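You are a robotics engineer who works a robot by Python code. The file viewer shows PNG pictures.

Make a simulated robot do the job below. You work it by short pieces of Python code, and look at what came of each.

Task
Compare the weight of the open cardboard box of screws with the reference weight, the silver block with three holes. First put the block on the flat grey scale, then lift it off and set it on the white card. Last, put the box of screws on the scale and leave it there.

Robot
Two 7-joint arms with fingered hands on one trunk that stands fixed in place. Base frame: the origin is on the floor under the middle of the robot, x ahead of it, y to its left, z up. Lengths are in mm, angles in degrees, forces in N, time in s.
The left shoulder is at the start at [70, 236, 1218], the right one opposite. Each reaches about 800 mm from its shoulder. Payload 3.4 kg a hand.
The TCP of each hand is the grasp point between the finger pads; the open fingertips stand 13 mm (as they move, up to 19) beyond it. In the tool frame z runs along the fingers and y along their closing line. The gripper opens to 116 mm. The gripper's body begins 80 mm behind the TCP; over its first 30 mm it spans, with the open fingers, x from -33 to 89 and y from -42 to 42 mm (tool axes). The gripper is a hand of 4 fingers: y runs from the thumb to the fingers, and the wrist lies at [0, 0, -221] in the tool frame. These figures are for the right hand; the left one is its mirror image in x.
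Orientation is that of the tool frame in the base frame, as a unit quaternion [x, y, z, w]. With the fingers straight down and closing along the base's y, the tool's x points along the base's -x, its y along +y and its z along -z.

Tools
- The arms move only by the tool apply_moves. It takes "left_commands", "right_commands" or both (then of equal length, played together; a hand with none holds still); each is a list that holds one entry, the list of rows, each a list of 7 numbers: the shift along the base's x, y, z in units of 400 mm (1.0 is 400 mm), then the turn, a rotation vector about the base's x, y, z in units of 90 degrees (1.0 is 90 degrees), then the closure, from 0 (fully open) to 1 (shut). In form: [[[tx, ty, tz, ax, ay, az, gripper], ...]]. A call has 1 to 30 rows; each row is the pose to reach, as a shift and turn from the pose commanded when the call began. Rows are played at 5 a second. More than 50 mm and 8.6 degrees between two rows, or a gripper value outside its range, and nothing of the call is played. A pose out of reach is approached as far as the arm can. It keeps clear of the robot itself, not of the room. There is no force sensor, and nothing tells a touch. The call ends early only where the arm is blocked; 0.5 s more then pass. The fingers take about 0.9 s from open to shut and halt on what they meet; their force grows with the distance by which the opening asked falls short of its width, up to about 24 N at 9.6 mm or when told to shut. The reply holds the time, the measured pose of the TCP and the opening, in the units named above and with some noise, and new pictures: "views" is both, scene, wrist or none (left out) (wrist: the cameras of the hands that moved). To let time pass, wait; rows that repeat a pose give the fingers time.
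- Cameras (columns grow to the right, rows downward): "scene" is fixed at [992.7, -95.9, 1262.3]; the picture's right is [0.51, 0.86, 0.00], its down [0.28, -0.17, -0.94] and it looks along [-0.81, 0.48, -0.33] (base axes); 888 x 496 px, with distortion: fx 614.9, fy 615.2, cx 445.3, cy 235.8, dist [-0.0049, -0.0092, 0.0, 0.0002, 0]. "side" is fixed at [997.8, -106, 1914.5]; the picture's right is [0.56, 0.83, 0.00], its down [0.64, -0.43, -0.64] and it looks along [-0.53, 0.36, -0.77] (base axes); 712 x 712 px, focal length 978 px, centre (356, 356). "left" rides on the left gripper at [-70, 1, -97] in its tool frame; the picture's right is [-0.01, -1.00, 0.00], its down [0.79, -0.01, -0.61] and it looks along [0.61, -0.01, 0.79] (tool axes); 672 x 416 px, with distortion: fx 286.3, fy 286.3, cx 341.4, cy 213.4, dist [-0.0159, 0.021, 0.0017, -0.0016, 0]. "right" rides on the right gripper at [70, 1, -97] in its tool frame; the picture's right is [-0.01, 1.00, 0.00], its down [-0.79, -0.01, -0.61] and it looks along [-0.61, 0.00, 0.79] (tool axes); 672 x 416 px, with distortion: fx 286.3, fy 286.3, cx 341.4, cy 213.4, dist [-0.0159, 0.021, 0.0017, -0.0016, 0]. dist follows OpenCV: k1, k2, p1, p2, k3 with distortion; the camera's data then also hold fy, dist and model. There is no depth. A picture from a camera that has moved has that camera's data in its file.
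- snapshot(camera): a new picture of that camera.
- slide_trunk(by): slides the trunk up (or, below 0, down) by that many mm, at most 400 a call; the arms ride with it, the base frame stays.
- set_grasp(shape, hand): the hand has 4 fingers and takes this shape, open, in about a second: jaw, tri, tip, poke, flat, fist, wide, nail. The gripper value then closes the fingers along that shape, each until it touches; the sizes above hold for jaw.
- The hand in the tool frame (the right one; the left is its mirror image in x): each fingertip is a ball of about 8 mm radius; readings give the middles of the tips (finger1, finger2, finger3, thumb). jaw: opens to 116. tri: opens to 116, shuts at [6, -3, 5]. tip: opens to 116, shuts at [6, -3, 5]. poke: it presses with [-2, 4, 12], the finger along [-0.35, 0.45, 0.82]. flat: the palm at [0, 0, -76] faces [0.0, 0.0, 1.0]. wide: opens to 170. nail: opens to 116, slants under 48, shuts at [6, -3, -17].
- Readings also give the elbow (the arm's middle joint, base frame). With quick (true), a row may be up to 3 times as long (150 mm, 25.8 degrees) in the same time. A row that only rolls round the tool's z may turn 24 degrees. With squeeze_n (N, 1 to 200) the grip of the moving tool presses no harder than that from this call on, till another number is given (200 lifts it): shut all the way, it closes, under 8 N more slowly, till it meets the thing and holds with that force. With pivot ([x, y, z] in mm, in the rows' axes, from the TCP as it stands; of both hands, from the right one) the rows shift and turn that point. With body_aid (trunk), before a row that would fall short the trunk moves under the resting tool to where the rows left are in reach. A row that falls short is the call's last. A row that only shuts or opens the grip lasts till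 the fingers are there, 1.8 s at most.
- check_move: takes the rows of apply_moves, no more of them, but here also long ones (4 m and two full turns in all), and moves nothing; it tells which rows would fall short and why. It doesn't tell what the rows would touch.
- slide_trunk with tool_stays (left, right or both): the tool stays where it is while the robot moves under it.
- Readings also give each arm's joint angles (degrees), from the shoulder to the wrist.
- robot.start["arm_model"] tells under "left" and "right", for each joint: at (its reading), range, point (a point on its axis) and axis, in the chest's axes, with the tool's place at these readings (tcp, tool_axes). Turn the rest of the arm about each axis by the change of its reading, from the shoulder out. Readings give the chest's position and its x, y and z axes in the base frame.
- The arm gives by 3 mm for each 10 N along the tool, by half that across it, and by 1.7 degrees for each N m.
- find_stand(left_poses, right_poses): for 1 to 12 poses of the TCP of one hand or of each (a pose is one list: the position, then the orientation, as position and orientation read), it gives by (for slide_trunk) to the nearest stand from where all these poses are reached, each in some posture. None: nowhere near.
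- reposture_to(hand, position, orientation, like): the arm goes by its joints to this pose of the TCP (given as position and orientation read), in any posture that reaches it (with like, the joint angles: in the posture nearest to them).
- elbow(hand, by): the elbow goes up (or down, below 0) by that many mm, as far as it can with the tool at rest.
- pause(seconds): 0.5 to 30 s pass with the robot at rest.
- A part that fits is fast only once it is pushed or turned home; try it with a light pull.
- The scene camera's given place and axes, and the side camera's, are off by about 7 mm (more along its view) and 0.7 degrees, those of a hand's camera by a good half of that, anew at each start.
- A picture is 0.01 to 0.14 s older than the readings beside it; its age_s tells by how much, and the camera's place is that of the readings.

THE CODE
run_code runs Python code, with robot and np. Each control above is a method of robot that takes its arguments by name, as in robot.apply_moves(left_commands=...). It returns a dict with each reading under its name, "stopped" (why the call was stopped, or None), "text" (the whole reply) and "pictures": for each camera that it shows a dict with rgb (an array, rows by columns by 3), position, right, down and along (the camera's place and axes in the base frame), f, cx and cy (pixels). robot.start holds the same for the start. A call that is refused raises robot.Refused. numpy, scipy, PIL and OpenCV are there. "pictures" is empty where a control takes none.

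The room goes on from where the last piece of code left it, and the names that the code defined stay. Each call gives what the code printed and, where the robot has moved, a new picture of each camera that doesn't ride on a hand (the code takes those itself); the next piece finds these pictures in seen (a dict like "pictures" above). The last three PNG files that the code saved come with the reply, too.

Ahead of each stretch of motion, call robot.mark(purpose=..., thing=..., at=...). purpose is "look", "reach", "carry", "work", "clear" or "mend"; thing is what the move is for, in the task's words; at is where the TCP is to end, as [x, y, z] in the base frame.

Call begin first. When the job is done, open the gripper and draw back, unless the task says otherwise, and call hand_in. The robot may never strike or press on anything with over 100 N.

Request:
begin()

```text
The code runs in /workdir/runs/start0.
clock: 0.0
left_position: [311.8, 400.3, 1126.0]
left_orientation: [0.0, 1.0, -0.001, 0.0]
left_opening: 116.0
left_shape: jaw
left_fingertips: [[-18.9, 65.3, 4.5], [19.0, 65.3, 5.0], [18.9, -66.1, 5.0], [-19.2, -66.2, 5.3]]
left_joint angles: [34.3, 122.9, -22.1, 125.4, 121.0, -87.2, 108.7]
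left_elbow: [13.1, 468.5, 1348.5]
right_position: [468.5, 75.0, 1188.9]
right_orientation: [0.0, 1.0, -0.001, 0.0]
right_opening: 115.8
right_shape: jaw
right_fingertips: [[18.4, 66.2, 4.3], [-18.7, 66.1, 5.1], [-20.1, -66.7, 5.1], [19.2, -66.0, 4.8]]
right_joint angles: [101.5, -9.3, -65.0, 54.9, 86.2, -115.3, -24.1]
right_elbow: [326.3, -166.5, 1284.0]
trunk travel left (down, up): [-725.0, 215.0]
chest position: [2.1, 1.8, 1217.8]
chest axes: [[1.0, 0.0004, -0.0021], [-0.0004, 1.0, -0.0018], [0.0021, 0.0018, 1.0]]
at 0 s; pictures: scene, side
```

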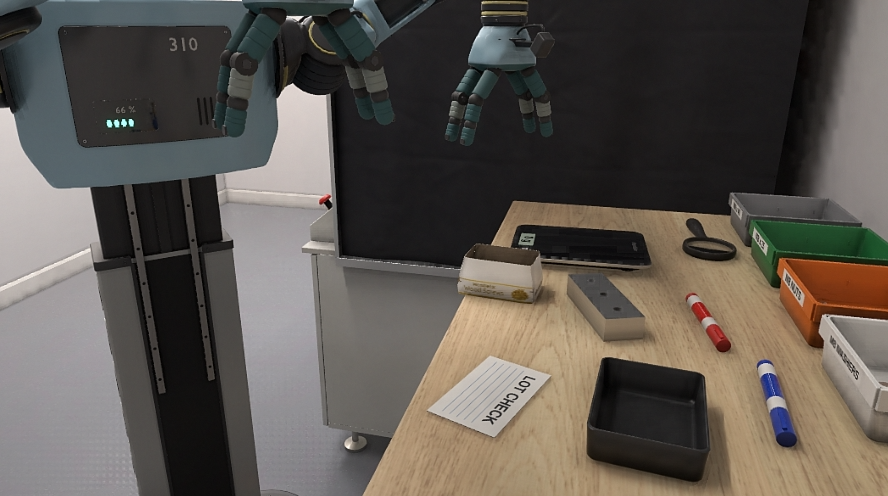

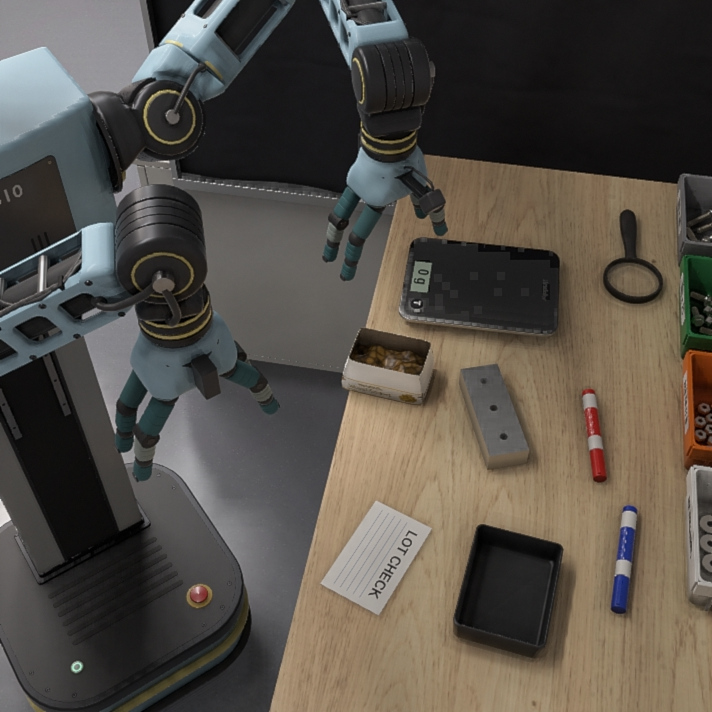

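```python
import json, cv2
from PIL import Image
S=robot.start
for k,v in S.items():
    if k not in('pictures','text'): print(k, v)
for c,p in S['pictures'].items():
    print(c,{k:(v if k!='rgb' else v.shape) for k,v in p.items()})
P={}
for c in ['scene','side','left','right']:
    r=robot.snapshot(camera=c)
    P[c]=r['pictures'][c]
    print(c,{k:(v if k!='rgb' else v.shape) for k,v in P[c].items()})
def save(p,name,crop=None,s=1):
    im=Image.fromarray(np.asarray(p['rgb']).astype(np.uint8))
    if crop: im=im.crop(crop)
    if s!=1: im=im.resize((int(im.width*s),int(im.height*s)),Image.BICUBIC)
    im.save(name)
save(P['left'],'left.png',s=1.5);save(P['right'],'right.png',s=1.5)
```

```text
stopped None
clock 0.0
left_position [311.8, 400.3, 1126.0]
left_orientation [0.0, 1.0, -0.001, 0.0]
left_opening 116.0
left_shape jaw
left_fingertips [[-18.9, 65.3, 4.5], [19.0, 65.3, 5.0], [18.9, -66.1, 5.0], [-19.2, -66.2, 5.3]]
left_joint angles [34.3, 122.9, -22.1, 125.4, 121.0, -87.2, 108.7]
left_elbow [13.1, 468.5, 1348.5]
right_position [468.5, 75.0, 1188.9]
right_orientation [0.0, 1.0, -0.001, 0.0]
right_opening 115.8
right_shape jaw
right_fingertips [[18.4, 66.2, 4.3], [-18.7, 66.1, 5.1], [-20.1, -66.7, 5.1], [19.2, -66.0, 4.8]]
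right_joint angles [101.5, -9.3, -65.0, 54.9, 86.2, -115.3, -24.1]
right_elbow [326.3, -166.5, 1284.0]
trunk travel left (down, up) [-725.0, 215.0]
chest position [2.1, 1.8, 1217.8]
chest axes [[1.0, 0.0004, -0.0021], [-0.0004, 1.0, -0.0018], [0.0021, 0.0018, 1.0]]
arm_model {'left': {'at': [34.28, 122.87, -22.12, 125.41, 121.03, -87.24, 108.68], 'range': [[-66.0, 170.0], [-23.0, 147.0], [-147.0, 147.0], [2.0, 144.0], [-164.0, 164.0], [-115.0, 115.0], [-172.0, 172.0]], 'point': [[67.5, 167.0, 0.5], [67.5, 233.9, 0.7], [42.3, 302.7, 37.5], [10.6, 469.2, 131.1], [111.0, 461.1, 141.5], [306.3, 395.1, 132.0], [306.5, 395.3, 77.0]], 'axis': [[0.0, -1.0, -0.0018], [0.8251, -0.001, 0.565], [0.3067, -0.8391, -0.4493], [0.1289, 0.5044, -0.8538], [-0.9463, 0.3199, 0.0461], [-0.3205, -0.9473, -0.0043], [-0.0034, -0.0034, 1.0]], 'slides': [False, False, False, False, False, False, False], 'tcp': [307.1, 395.8, -89.5], 'tool_axes': [[-1.0, 0.0001, -0.0034], [0.0001, 1.0, 0.0034], [0.0034, 0.0034, -1.0]]}, 'right': {'at': [101.53, -9.31, -65.03, 54.95, 86.2, -115.27, -24.12], 'range': [[-66.0, 170.0], [-23.0, 147.0], [-147.0, 147.0], [2.0, 144.0], [-164.0, 164.0], [-115.0, 115.0], [-172.0, 172.0]], 'point': [[67.5, -171.4, -0.1], [67.5, -238.3, -0.2], [146.8, -225.1, 16.2], [325.2, -168.5, 65.4], [387.4, -99.4, 105.6], [463.3, 70.7, 194.3], [463.5, 70.9, 139.3]], 'axis': [[0.0, -1.0, -0.0018], [0.202, 0.0018, -0.9794], [0.9665, 0.1614, 0.1996], [-0.1162, -0.4182, 0.9009], [0.3678, 0.8244, 0.4302], [0.9129, -0.4082, 0.0019], [0.0032, 0.0026, -1.0]], 'slides': [False, False, False, False, False, False, False], 'tcp': [464.0, 71.3, -27.1], 'tool_axes': [[-1.0, -0.0005, -0.0032], [-0.0005, 1.0, 0.0026], [0.0032, 0.0026, -1.0]]}}
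scene {'position': array([ 992.7,  -95.9, 1262.3]), 'right': array([0.5139, 0.8578, 0.    ]), 'down': array([ 0.2844, -0.1704, -0.9434]), 'along': array([-0.8093,  0.4849, -0.3315]), 'f': 614.9, 'cx': 445.3, 'cy': 235.8, 'fy': 615.2, 'dist': array([-0.0049, -0.0092,  0.    ,  0.0002,  0.    ]), 'model': 'radial', 'age_s': 0.041, 'rgb': (496, 888, 3)}
right {'position': array([ 399.4,   77. , 1285.3]), 'right': array([ 8.2e-03,  1.0e+00, -9.0e-04]), 'down': array([ 0.7947, -0.0059,  0.6069]), 'along': array([ 0.6069, -0.0057, -0.7948]), 'f': 286.3, 'cx': 341.4, 'cy': 213.4, 'fy': 286.3, 'dist': array([-0.0159,  0.021 ,  0.0017, -0.0016,  0.    ]), 'model': 'radial', 'age_s': 0.031, 'rgb': (416, 672, 3)}
left {'position': array([ 379.5,  403.1, 1223.6]), 'right': array([ 8.3e-03, -1.0e+00,  9.0e-04]), 'down': array([-0.7944, -0.006 ,  0.6074]), 'along': array([-0.6074, -0.0057, -0.7944]), 'f': 286.3, 'cx': 341.4, 'cy': 213.4, 'fy': 286.3, 'dist': array([-0.0159,  0.021 ,  0.0017, -0.0016,  0.    ]), 'model': 'radial', 'age_s': 0.034, 'rgb': (416, 672, 3)}
side {'position': array([ 997.8, -106. , 1914.5]), 'right': array([0.5612, 0.8277, 0.    ]), 'down': array([ 0.635 , -0.4306, -0.6413]), 'along': array([-0.5308,  0.3599, -0.7673]), 'f': 978.1, 'cx': 356.0, 'cy': 356.0, 'age_s': 0.071, 'rgb': (712, 712, 3)}
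scene {'position': array([ 992.7,  -95.9, 1262.3]), 'right': array([0.5139, 0.8578, 0.    ]), 'down': array([ 0.2844, -0.1704, -0.9434]), 'along': array([-0.8093,  0.4849, -0.3315]), 'f': 614.9, 'cx': 445.3, 'cy': 235.8, 'fy': 615.2, 'dist': array([-0.0049, -0.0092,  0.    ,  0.0002,  0.    ]), 'model': 'radial', 'age_s': 0.041, 'rgb': (496, 888, 3)}
side {'position': array([ 997.8, -106. , 1914.5]), 'right': array([0.5612, 0.8277, 0.    ]), 'down': array([ 0.635 , -0.4306, -0.6413]), 'along': array([-0.5308,  0.3599, -0.7673]), 'f': 978.1, 'cx': 356.0, 'cy': 356.0, 'age_s': 0.071, 'rgb': (712, 712, 3)}
left {'position': array([ 379.5,  403.1, 1223.6]), 'right': array([ 8.3e-03, -1.0e+00,  9.0e-04]), 'down': array([-0.7944, -0.006 ,  0.6074]), 'along': array([-0.6074, -0.0057, -0.7944]), 'f': 286.3, 'cx': 341.4, 'cy': 213.4, 'fy': 286.3, 'dist': array([-0.0159,  0.021 ,  0.0017, -0.0016,  0.    ]), 'model': 'radial', 'age_s': 0.034, 'rgb': (416, 672, 3)}
right {'position': array([ 399.4,   77. , 1285.3]), 'right': array([ 8.2e-03,  1.0e+00, -9.0e-04]), 'down': array([ 0.7947, -0.0059,  0.6069]), 'along': array([ 0.6069, -0.0057, -0.7948]), 'f': 286.3, 'cx': 341.4, 'cy': 213.4, 'fy': 286.3, 'dist': array([-0.0159,  0.021 ,  0.0017, -0.0016,  0.    ]), 'model': 'radial', 'age_s': 0.031, 'rgb': (416, 672, 3)}
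at 0 s; pictures: left.png, right.png
```

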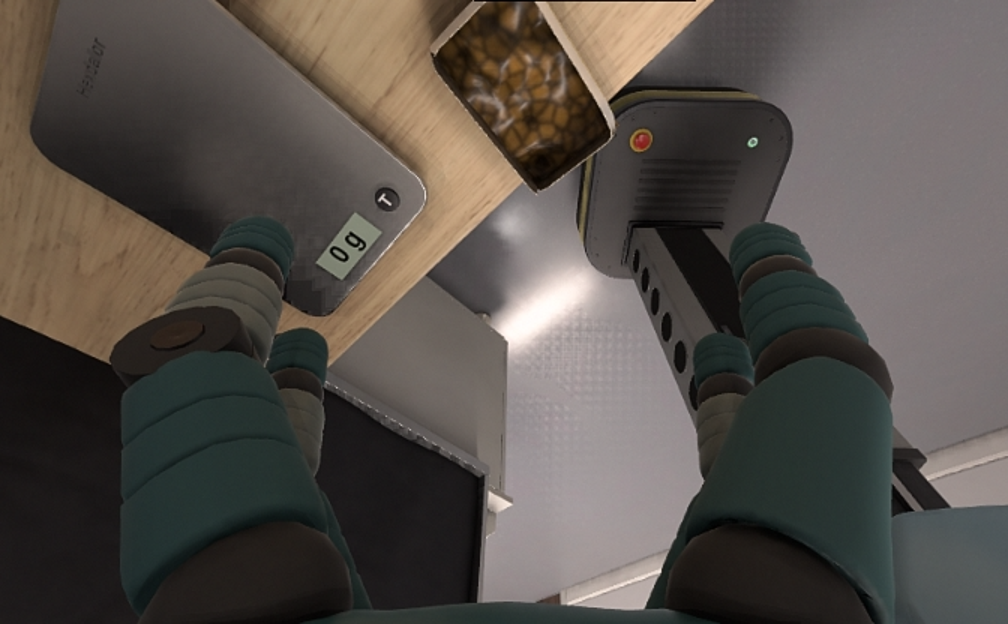

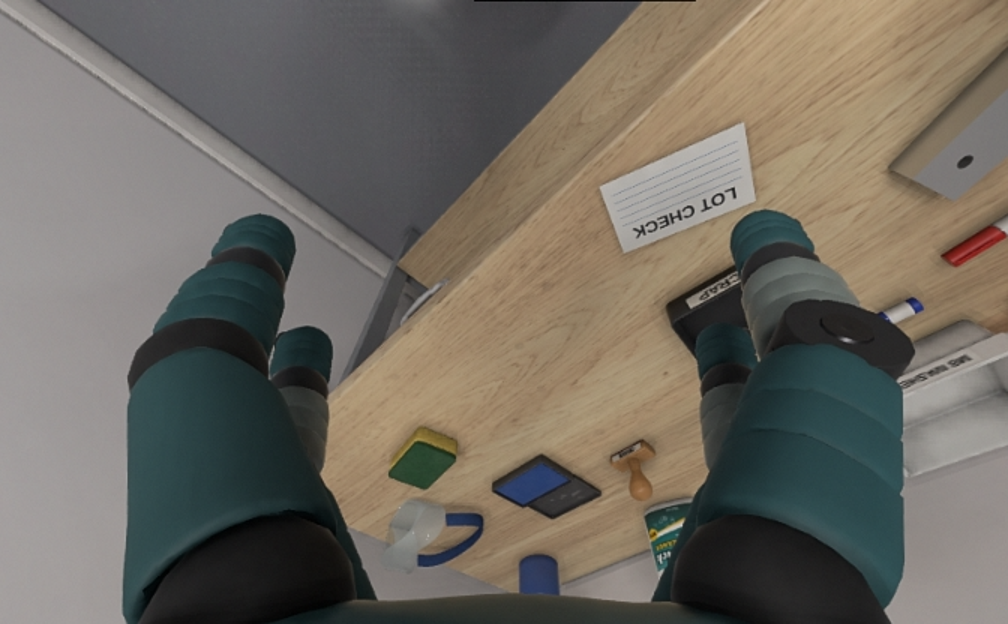

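```python
def zoom(p,name,crop,s,step=10):
    from PIL import ImageDraw
    im=Image.fromarray(np.asarray(p['rgb']).astype(np.uint8)).crop(crop)
    im=im.resize((int(im.width*s),int(im.height*s)),Image.BICUBIC)
    d=ImageDraw.Draw(im)
    x0,y0,x1,y1=crop
    for x in range((x0//step+1)*step,x1,step):
        X=(x-x0+.5)*s; d.line([X,0,X,6],fill=(255,255,0)); 
        if x%(2*step)==0: d.text((X-8,8),str(x),fill=(255,255,0))
    for y in range((y0//step+1)*step,y1,step):
        Y=(y-y0+.5)*s; d.line([0,Y,6,Y],fill=(255,255,0)); 
        if y%(2*step)==0: d.text((8,Y-5),str(y),fill=(255,255,0))
    im.save(name)
zoom(P['side'],'a.png',(330,220,580,480),4)
zoom(P['scene'],'b.png',(440,210,680,360),5)
zoom(P['left'],'c.png',(0,0,440,230),3)
```

```text
at 0 s; pictures: a.png, b.png, c.png
```

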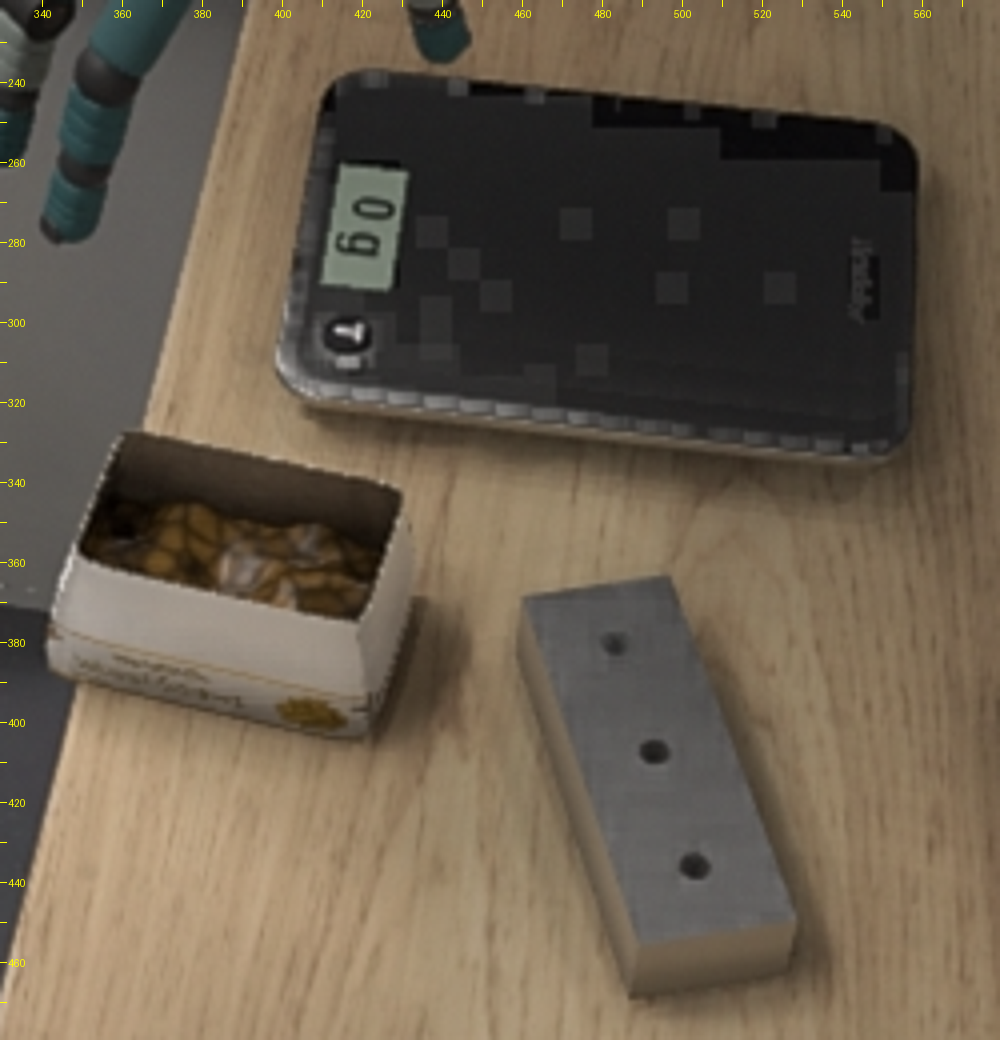

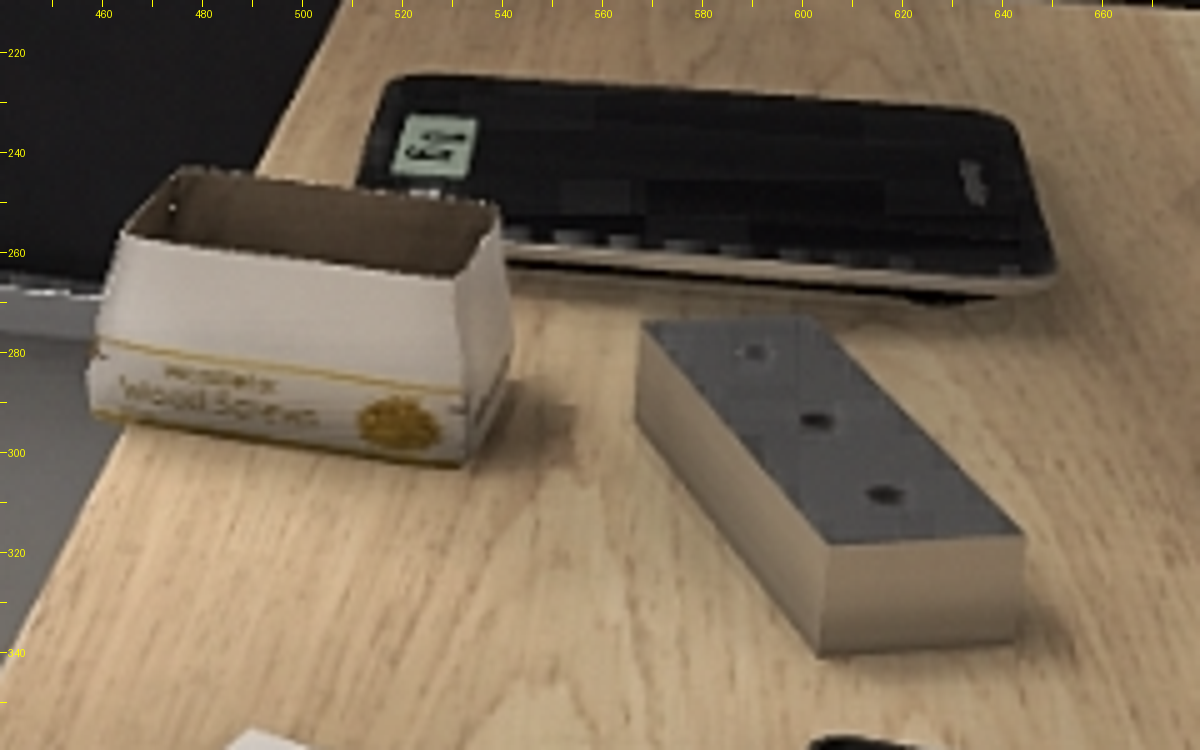

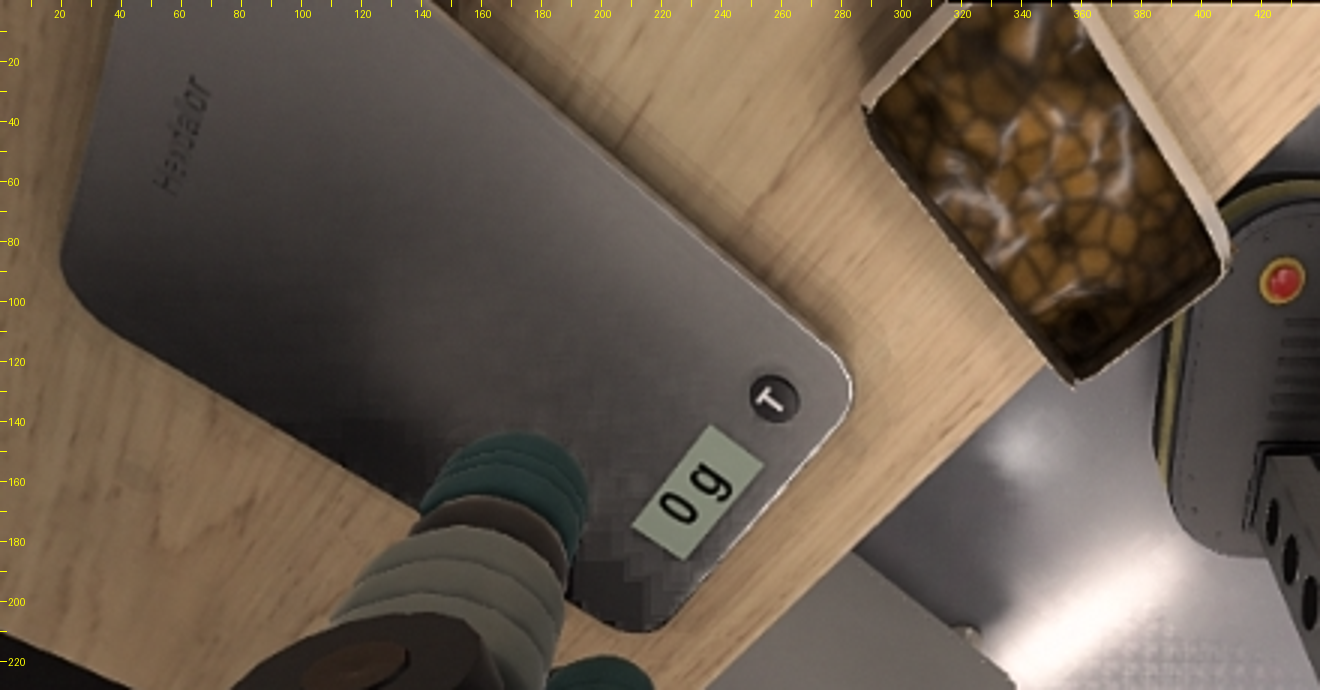

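```python
zoom(P['side'],'a.png',(310,480,450,630),6)
zoom(P['scene'],'b.png',(410,340,570,450),6)
zoom(P['right'],'c.png',(380,0,672,200),4)
```

```text
at 0 s; pictures: a.png, b.png, c.png
```

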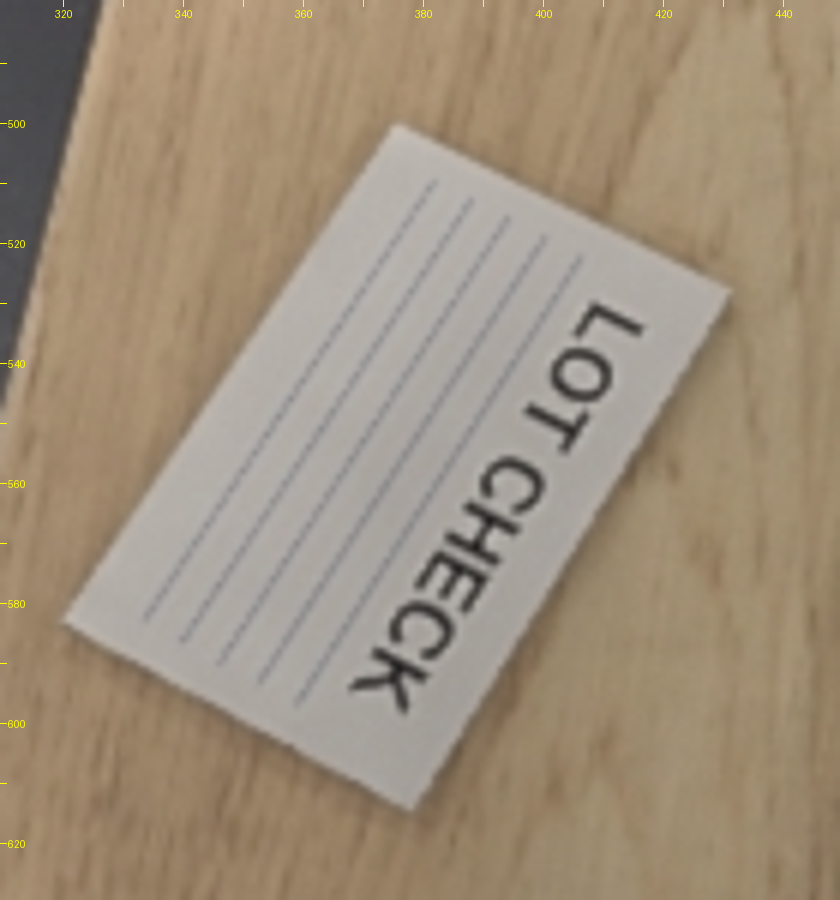

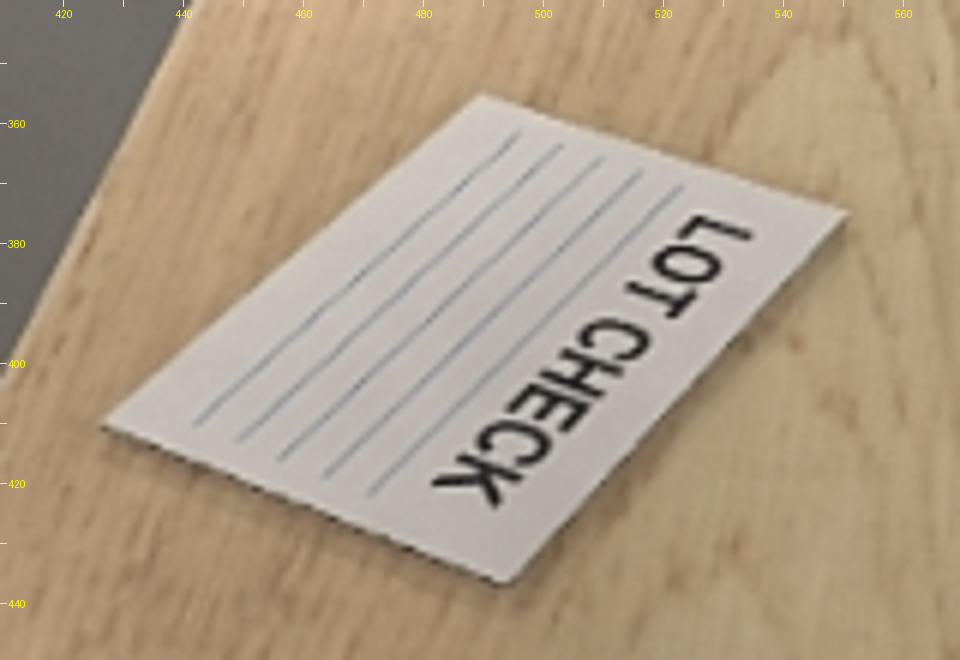

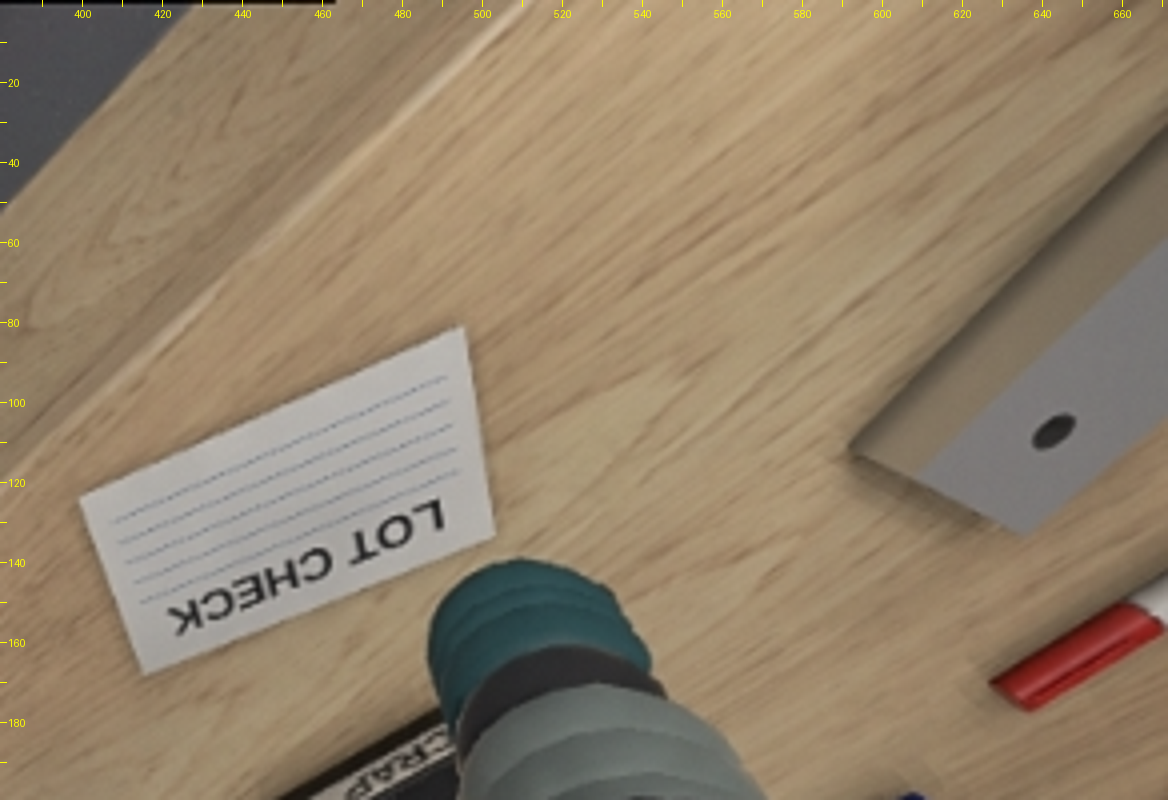

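```python
from scipy.optimize import least_squares
from scipy.spatial.transform import Rotation as Rot
np.set_printoptions(precision=1,suppress=True)
def proj(p,X,d=np.zeros(6)):
    X=np.atleast_2d(X).astype(float)
    R=np.array([p['right'],p['down'],p['along']],float)@Rot.from_rotvec(np.radians(d[3:])).as_matrix().T
    c=(X-np.array(p['position'])-d[:3])@R.T
    x=c[:,0]/c[:,2];y=c[:,1]/c[:,2]
    k=p.get('dist')
    if k is not None:
        r2=x*x+y*y; rad=1+k[0]*r2+k[1]*r2**2+k[4]*r2**3
        x,y=x*rad+2*k[2]*x*y+k[3]*(r2+2*x*x), y*rad+k[2]*(r2+2*y*y)+2*k[3]*x*y
    return np.c_[p['f']*x+p['cx'],p.get('fy',p['f'])*y+p['cy']]
def ray(p,uv,d=np.zeros(6)):
    K=np.array([[p['f'],0,p['cx']],[0,p.get('fy',p['f']),p['cy']],[0,0,1.]])
    k=p.get('dist'); k=np.zeros(5) if k is None else np.array(k,float)
    n=cv2.undistortPoints(np.array(uv,float).reshape(1,1,2),K,k).ravel()
    R=np.array([p['right'],p['down'],p['along']],float)@Rot.from_rotvec(np.radians(d[3:])).as_matrix().T
    v=R.T@np.r_[n,1]
    return np.array(p['position'])+d[:3], v/np.linalg.norm(v)
def onz(p,uv,z,d=np.zeros(6)):
    o,v=ray(p,uv,d); return o+v*(z-o[2])/v[2]
obs=[]
def add(cam,o,s,dd):
    for n,(X,Y) in dd.items(): obs.append((cam,n,np.array([o[0]+X/s-.5,o[1]+Y/s-.5])))
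add('side',(330,220),4,dict(bFL=(523,598),bFR=(669,576),bNR=(796,915),bNL=(638,944),bNLb=(631,997),bNRb=(787,968),h1=(614,644),h2=(654,751),h3=(694,866),xFL=(123,432),xFR=(403,490),xNR=(359,621),xNL=(78,554),xNRb=(365,738),xNLb=(48,672),dBL=(338,163),dTL=(409,170),dTR=(391,292),dBR=(320,285),T=(347,335)))
add('scene',(440,210),5,dict(bFL=(641,323),bFR=(811,316),bNR=(1025,534),bNL=(829,545),bNLb=(819,658),bNRb=(1012,641),h1=(755,352),h2=(816,420),h3=(885,494),xFL=(182,167),xFR=(498,204),xNR=(455,278),xNL=(124,234),xNRb=(462,467),xNLb=(92,417),dBL=(406,115),dTL=(478,119),dTR=(467,179),dBR=(391,175)))
add('left',(0,0),3,dict(dTL=(631,525),dBL=(684,560),dTR=(711,424),dBR=(765,464),T=(774,398),xFR=(865,108),xFL=(1074,385),xNL=(1226,272)))
add('side',(310,480),6,dict(cA=(397,122),cB=(732,290),cC=(412,811),cD=(63,622)))
add('scene',(410,340),6,dict(cA=(482,93),cB=(850,213),cC=(506,585),cD=(102,425)))
add('right',(380,0),4,dict(cA=(463,325),cB=(496,534),cC=(144,675),cD=(79,498),bNL=(918,474),bNR=(1027,537),bNLb=(850,450),h3=(1054,431)))
def tri(n):
    A=np.zeros((3,3));b=np.zeros(3)
    for c,m,uv in obs:
        if m==n:
            o,v=ray(P[c],uv);M=np.eye(3)-np.outer(v,v);A+=M;b+=M@o
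    return np.linalg.solve(A,b)
names=sorted({n for _,n,_ in obs})
cams=['scene','side','left','right']
def solve():
    global D,X
    x0=np.r_[np.zeros(6*len(cams)),np.concatenate([tri(n) for n in names])]
    def un(x):
        return {c:x[6*i:6*i+6] for i,c in enumerate(cams)},{n:x[6*len(cams)+3*i:][:3] for i,n in enumerate(names)}
    def f(x):
        D,X=un(x);r=[]
        for c,n,uv in obs: r+=list((proj(P[c],X[n],D[c])[0]-uv)/0.6)
        for c in cams:
            k=1 if c in('scene','side') else .55
            r+=list(D[c][:3]/(5*k))+list(D[c][3:]/(.45*k))
        for g in (['cA','cB','cC','cD','bNLb','bNRb','xNRb','xNLb'],['bFL','bFR','bNL','bNR','h1','h2','h3'],['dBL','dBR','dTL','dTR','T']):
            z=np.array([X[n][2] for n in g]); r+=list((z-z.mean())/.7)
        return np.array(r)
    s=least_squares(f,x0,loss='soft_l1');D,X=un(s.x);print('cost',s.cost)
solve()
for n in names: print(n,X[n],tri(n))
for c in cams: print(c,np.round(D[c],2).tolist())
```

```text
cost 12.697869265026599
T [259.8 494.9 916.5] [241.7 509.8 872.4]
bFL [396.  465.4 928.8] [410.1 452.7 931.6]
bFR [415.8 511.1 928.7] [428.7 498.5 930.4]
bNL [523.  411.  928.5] [527.4 407.9 924.7]
bNLb [524.1 411.  899.3] [528.5 408.  895.5]
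bNR [543.4 456.2 928.8] [547.5 453.  925.4]
bNRb [542.7 457.9 899.3] [554.2 445.5 902.4]
cA [483.7 270.4 899.9] [488.3 267.6 896.8]
cB [552.4 303.7 899.6] [556.9 300.8 896.4]
cC [607.4 188.1 899.6] [612.2 185.4 896.7]
cD [538.7 155.2 899.4] [543.4 152.8 896.1]
dBL [188.5 543.8 916.4] [188.  543.4 908.3]
dBR [233.4 502.4 916.2] [232.  502.8 906.2]
dTL [205.6 562.1 916.6] [205.4 561.8 908.6]
dTR [250.1 520.4 916.3] [249.1 521.1 906.7]
h1 [428.  478.  928.9] [441.6 465.1 931.8]
h2 [468.9 460.9 928.7] [481.6 448.5 931.4]
h3 [510.5 443.  928.7] [514.9 439.6 925.3]
xFL [279.9 386.4 953.4] [279.9 384.8 945.5]
xFR [355.6 445.3 956. ] [355.7 444.8 946.8]
xNL [315.2 343.1 953. ] [316.  341.1 945.5]
xNLb [315.5 332.5 899.4] [331.9 321.5 903.5]
xNR [389.2 402.5 953. ] [403.3 391.  955.5]
xNRb [396.3 402.8 899.5] [411.2 390.4 903.7]
scene [-0.01, -4.58, 1.1, 0.45, 0.03, -0.25]
side [-1.36, 3.7, 1.06, 0.17, 0.41, 0.13]
left [1.67, -0.1, -1.37, 0.1, -0.04, 0.12]
right [-1.11, 0.22, 0.6, 0.03, 0.05, 0.01]
at 0 s; pictures: none, as the robot has not moved
```

```python
def ortho(p,d,z,x0,x1,y0,y1,s=2,name='o.png',step=20,marks=()):
    from PIL import ImageDraw
    xs=np.arange(x0,x1,1/s); ys=np.arange(y1,y0,-1/s)
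    G=np.stack(np.meshgrid(xs,ys),-1).reshape(-1,2)
    uv=proj(p,np.c_[G,np.full(len(G),z)],d).reshape(len(ys),len(xs),2).astype(np.float32)
    im=Image.fromarray(cv2.remap(np.asarray(p['rgb']).astype(np.uint8),uv[...,0],uv[...,1],cv2.INTER_CUBIC))
    dr=ImageDraw.Draw(im)
    for x in range(int(np.ceil(x0/step))*step,int(x1),step):
        dr.line([(x-x0)*s,0,(x-x0)*s,8],fill=(255,255,0)); dr.text(((x-x0)*s-8,10),str(x),fill=(255,255,0))
    for y in range(int(np.ceil(y0/step))*step,int(y1),step):
        dr.line([0,(y1-y)*s,8,(y1-y)*s],fill=(255,255,0)); dr.text((10,(y1-y)*s-5),str(y),fill=(255,255,0))
    for m in marks:
        a,b=(m[0]-x0)*s,(y1-m[1])*s; dr.line([a-5,b,a+5,b],fill=(255,0,0));dr.line([a,b-5,a,b+5],fill=(255,0,0))
    im.save(name)
ortho(P['side'],D['side'],916.4,140,640,300,760,2,'a.png')
ortho(P['left'],D['left'],916.4,140,640,300,760,2,'b.png')
zoom(P['scene'],'c.png',(450,235,555,310),10)
```

```text
at 0 s; pictures: a.png, b.png, c.png
```

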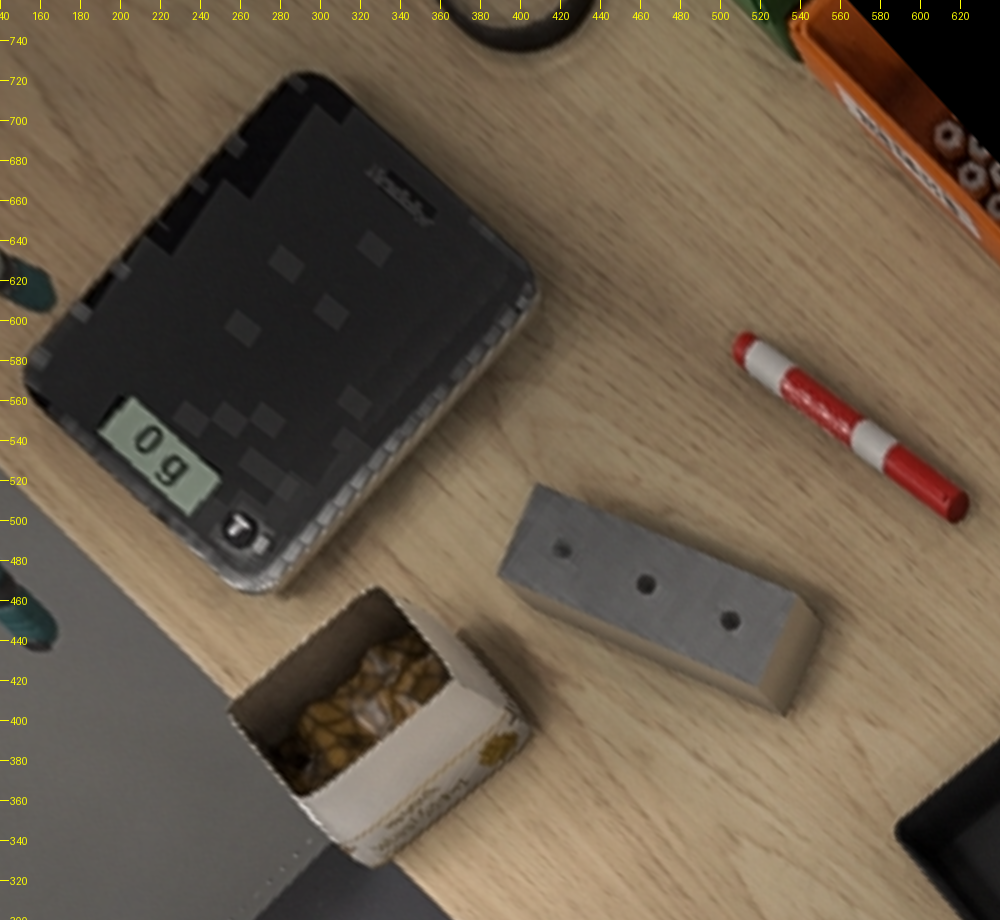

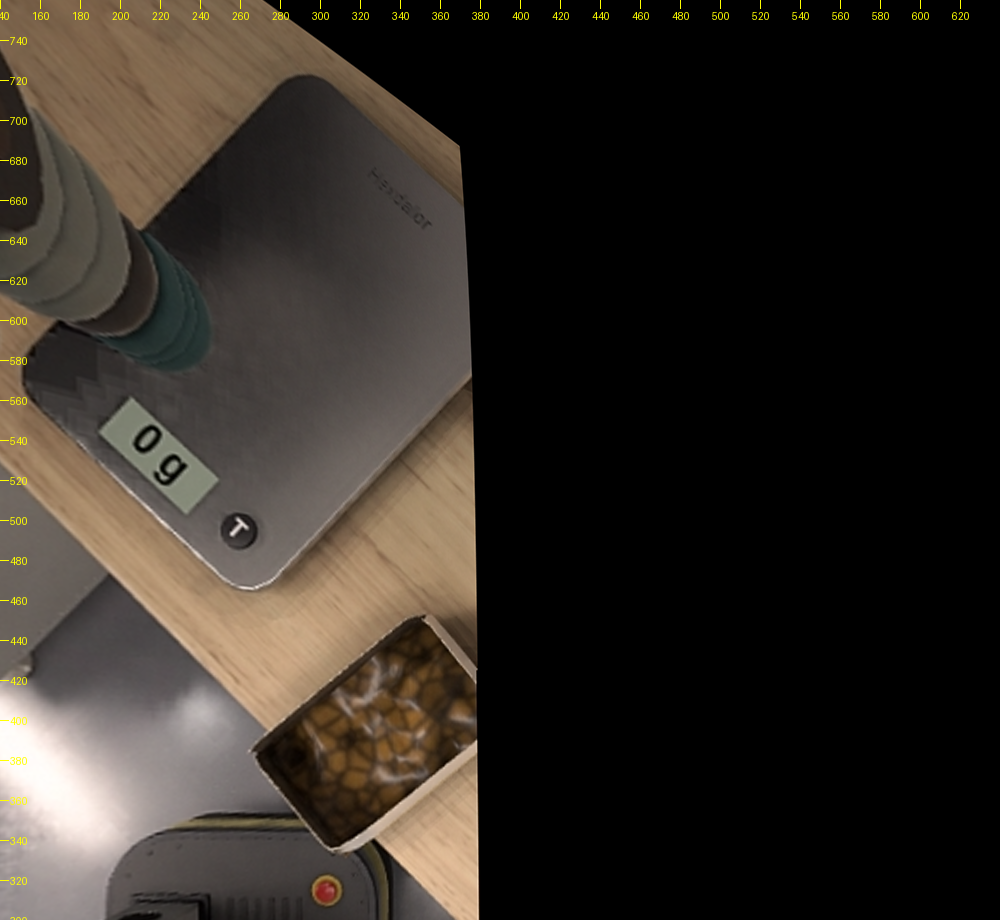

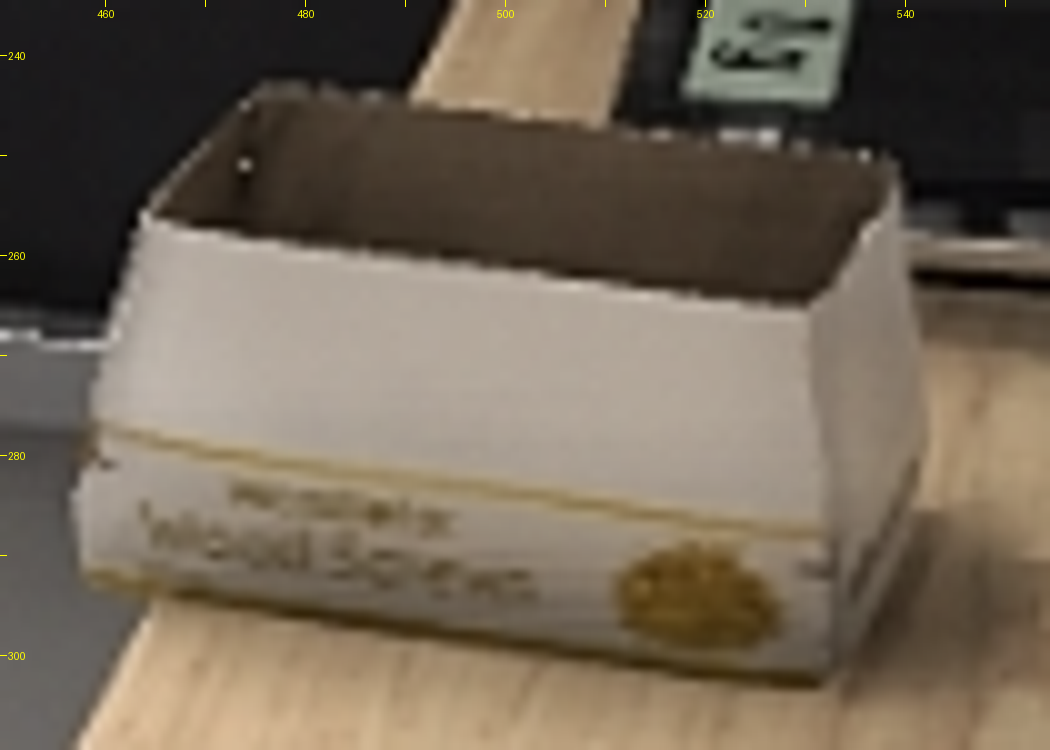

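```python
from scipy.interpolate import CubicSpline, PchipInterpolator
R0=Rot.from_quat([0,1,0,0])
def quat(yaw): return (Rot.from_euler('z',yaw,degrees=True)*R0).as_quat().tolist()
cmd=np.array([311.8,400.3,1126.0,0.,116.])  # x y z yaw opening
def plan(wps,v=38,start=None,nmin=2):
    W=np.array([cmd if start is None else start]+[list(w) for w in wps],float)
    seg=np.maximum(np.linalg.norm(np.diff(W[:,:3],axis=0),axis=1),np.abs(np.diff(W[:,3]))*5.5)+1e-3
    t=np.r_[0,np.cumsum(seg)]
    f=PchipInterpolator(t,W,axis=0)
    tt=np.linspace(0,t[-1],600); Q=f(tt)
    ds=np.maximum(np.linalg.norm(np.diff(Q[:,:3],axis=0),axis=1),np.abs(np.diff(Q[:,3]))*5.5)+1e-6
    s=np.r_[0,np.cumsum(ds)]
    n=max(nmin,int(np.ceil(s[-1]*1.5/v)))
    u=np.arange(1,n+1)/n; u=u*u*(3-2*u)
    return f(np.interp(u*s[-1],s,tt))
def torows(Q,base=None):
    b=cmd if base is None else base
    return [[*((q[:3]-b[:3])/400).tolist(),0.,0.,float((q[3]-b[3])/90),float(np.clip(1-q[4]/116,0,1))] for q in np.array(Q,float)]
def show(r):
    q=Rot.from_quat(r['left_orientation'])*R0.inv()
    print('t',r['clock'],'stopped',r['stopped'],'pos',r['left_position'],'rot',np.round(q.as_rotvec(degrees=True),1),'open',r['left_opening'])
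    print(' tips',r['left_fingertips'],'\n joints',r['left_joint angles'],'elbow',r['left_elbow'],'chest',r.get('chest position'),'right',r.get('right_position'))
def play(Q,**kw):
    global cmd,last
    last=robot.apply_moves(left_commands=[torows(Q)],**kw)
    cmd=np.array(Q[-1],float); show(last); return last
bc=np.mean([X[n] for n in['bFL','bFR','bNL','bNR']],0); ax=X['bNL']+X['bNR']-X['bFL']-X['bFR']; byaw=np.degrees(np.arctan2(ax[1],ax[0]))
cc=np.mean([X[n] for n in['cA','cB','cC','cD']],0); ax=X['cC']+X['cD']-X['cA']-X['cB']; cyaw=np.degrees(np.arctan2(ax[1],ax[0]))
xc=np.mean([X[n] for n in['xFL','xFR','xNL','xNR']],0); ax=X['xFR']+X['xNR']-X['xFL']-X['xNL']; xyaw=np.degrees(np.arctan2(ax[1],ax[0]))
print(bc,byaw,cc,cyaw,xc,xyaw)
Q=[[*bc[:2],990,byaw,85],[*bc[:2],923,byaw,85],[*bc[:2],990,byaw,85],[290,605,990,-43,85],[290,605,940,-43,85],[290,605,1000,-43,85],[*cc[:2],1000,cyaw,85],[*cc[:2],923,cyaw,85],[*cc[:2],1020,cyaw,85],[*xc[:2],1020,xyaw,100],[*xc[:2],925,xyaw,100],[*xc[:2],990,xyaw,100],[290,605,990,47,100],[290,605,940,47,100],[290,605,1060,47,100]]
r=robot.check_move(left_commands=[torows(Q)]);print(r['text'])
```

```text
[469.6 460.9 928.7] -23.220443594407435 [545.5 229.4 899.6] -64.51321996201357 [335.  394.3 953.8] 38.3242866659916
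every row is in reach
left fingertips at the last pose, as now bent (base frame): [[253.0, 662.0, 1056.0], [227.0, 635.0, 1056.0], [324.0, 545.0, 1056.0], [350.0, 572.0, 1056.0]]
at 0 s; pictures: scene, side
```

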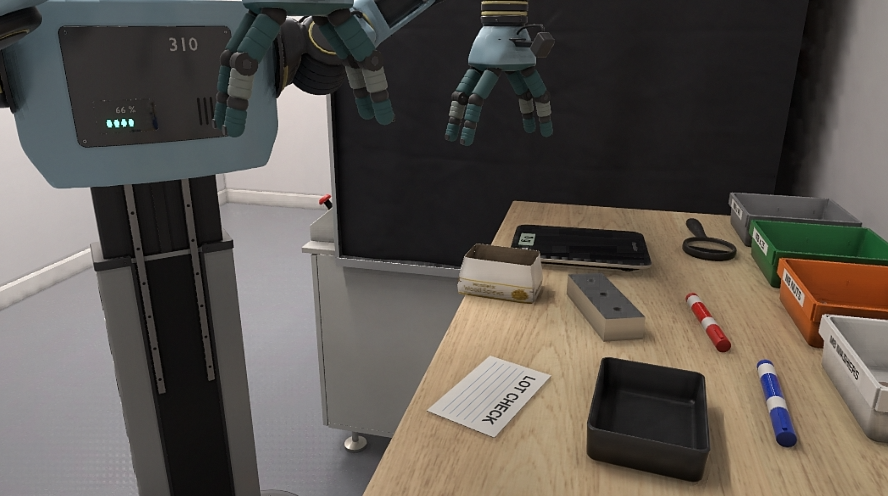

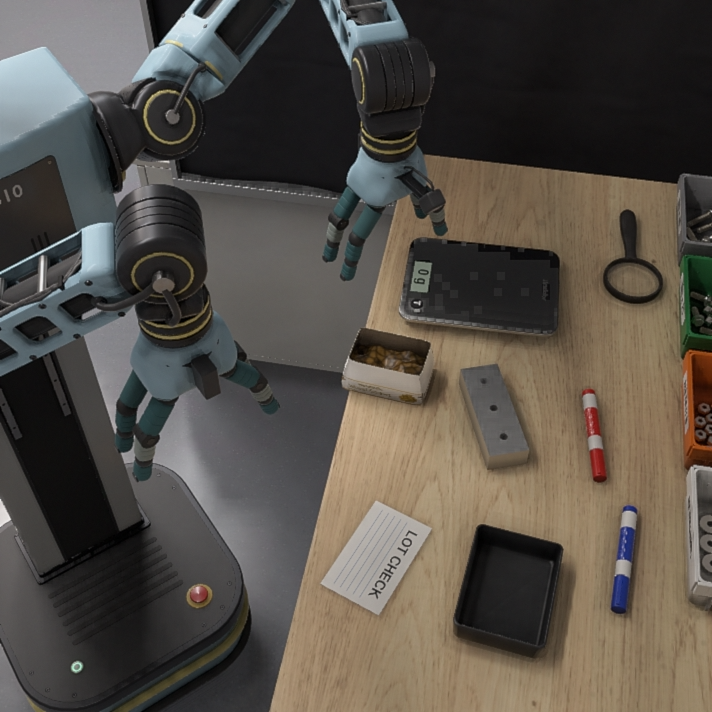

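```python
robot.mark(purpose="reach",thing="silver block with three holes",at=[float(bc[0]),float(bc[1]),923.])
Q=plan([[440,450,1050,-19,92],[*bc[:2],980,byaw,85]])
r=play(Q,views='wrist')
P['l1']=r['pictures']['left']
def overlay(p,pts,name,d=np.zeros(6),s=2):
    from PIL import ImageDraw
    im=Image.fromarray(np.asarray(p['rgb']).astype(np.uint8)); im=im.resize((im.width*s,im.height*s),Image.BICUBIC); dr=ImageDraw.Draw(im)
    for u,v in (proj(p,np.array(pts),d)+.5)*s:
        dr.line([u-5,v,u+5,v],fill=(255,0,0));dr.line([u,v-5,u,v+5],fill=(255,0,0))
    im.save(name)
overlay(P['l1'],[X[n] for n in names if n[0]!='c'],'a.png')
```

```text
t 3.3 stopped None pos [467.7, 460.5, 979.9] rot [  0.2   0.  -23.2] open 84.2
 tips [[-18.6, 51.2, 4.7], [18.7, 50.7, 4.8], [18.9, -51.2, 5.2], [-19.5, -49.3, 4.8]] 
 joints [-38.9, 118.5, 18.1, 89.0, 113.7, -67.6, 75.2] elbow [178.7, 469.7, 1310.5] chest [3.4, 3.6, 1217.5] right [468.7, 74.6, 1188.8]
at 3 s; pictures: scene, side, a.png
```

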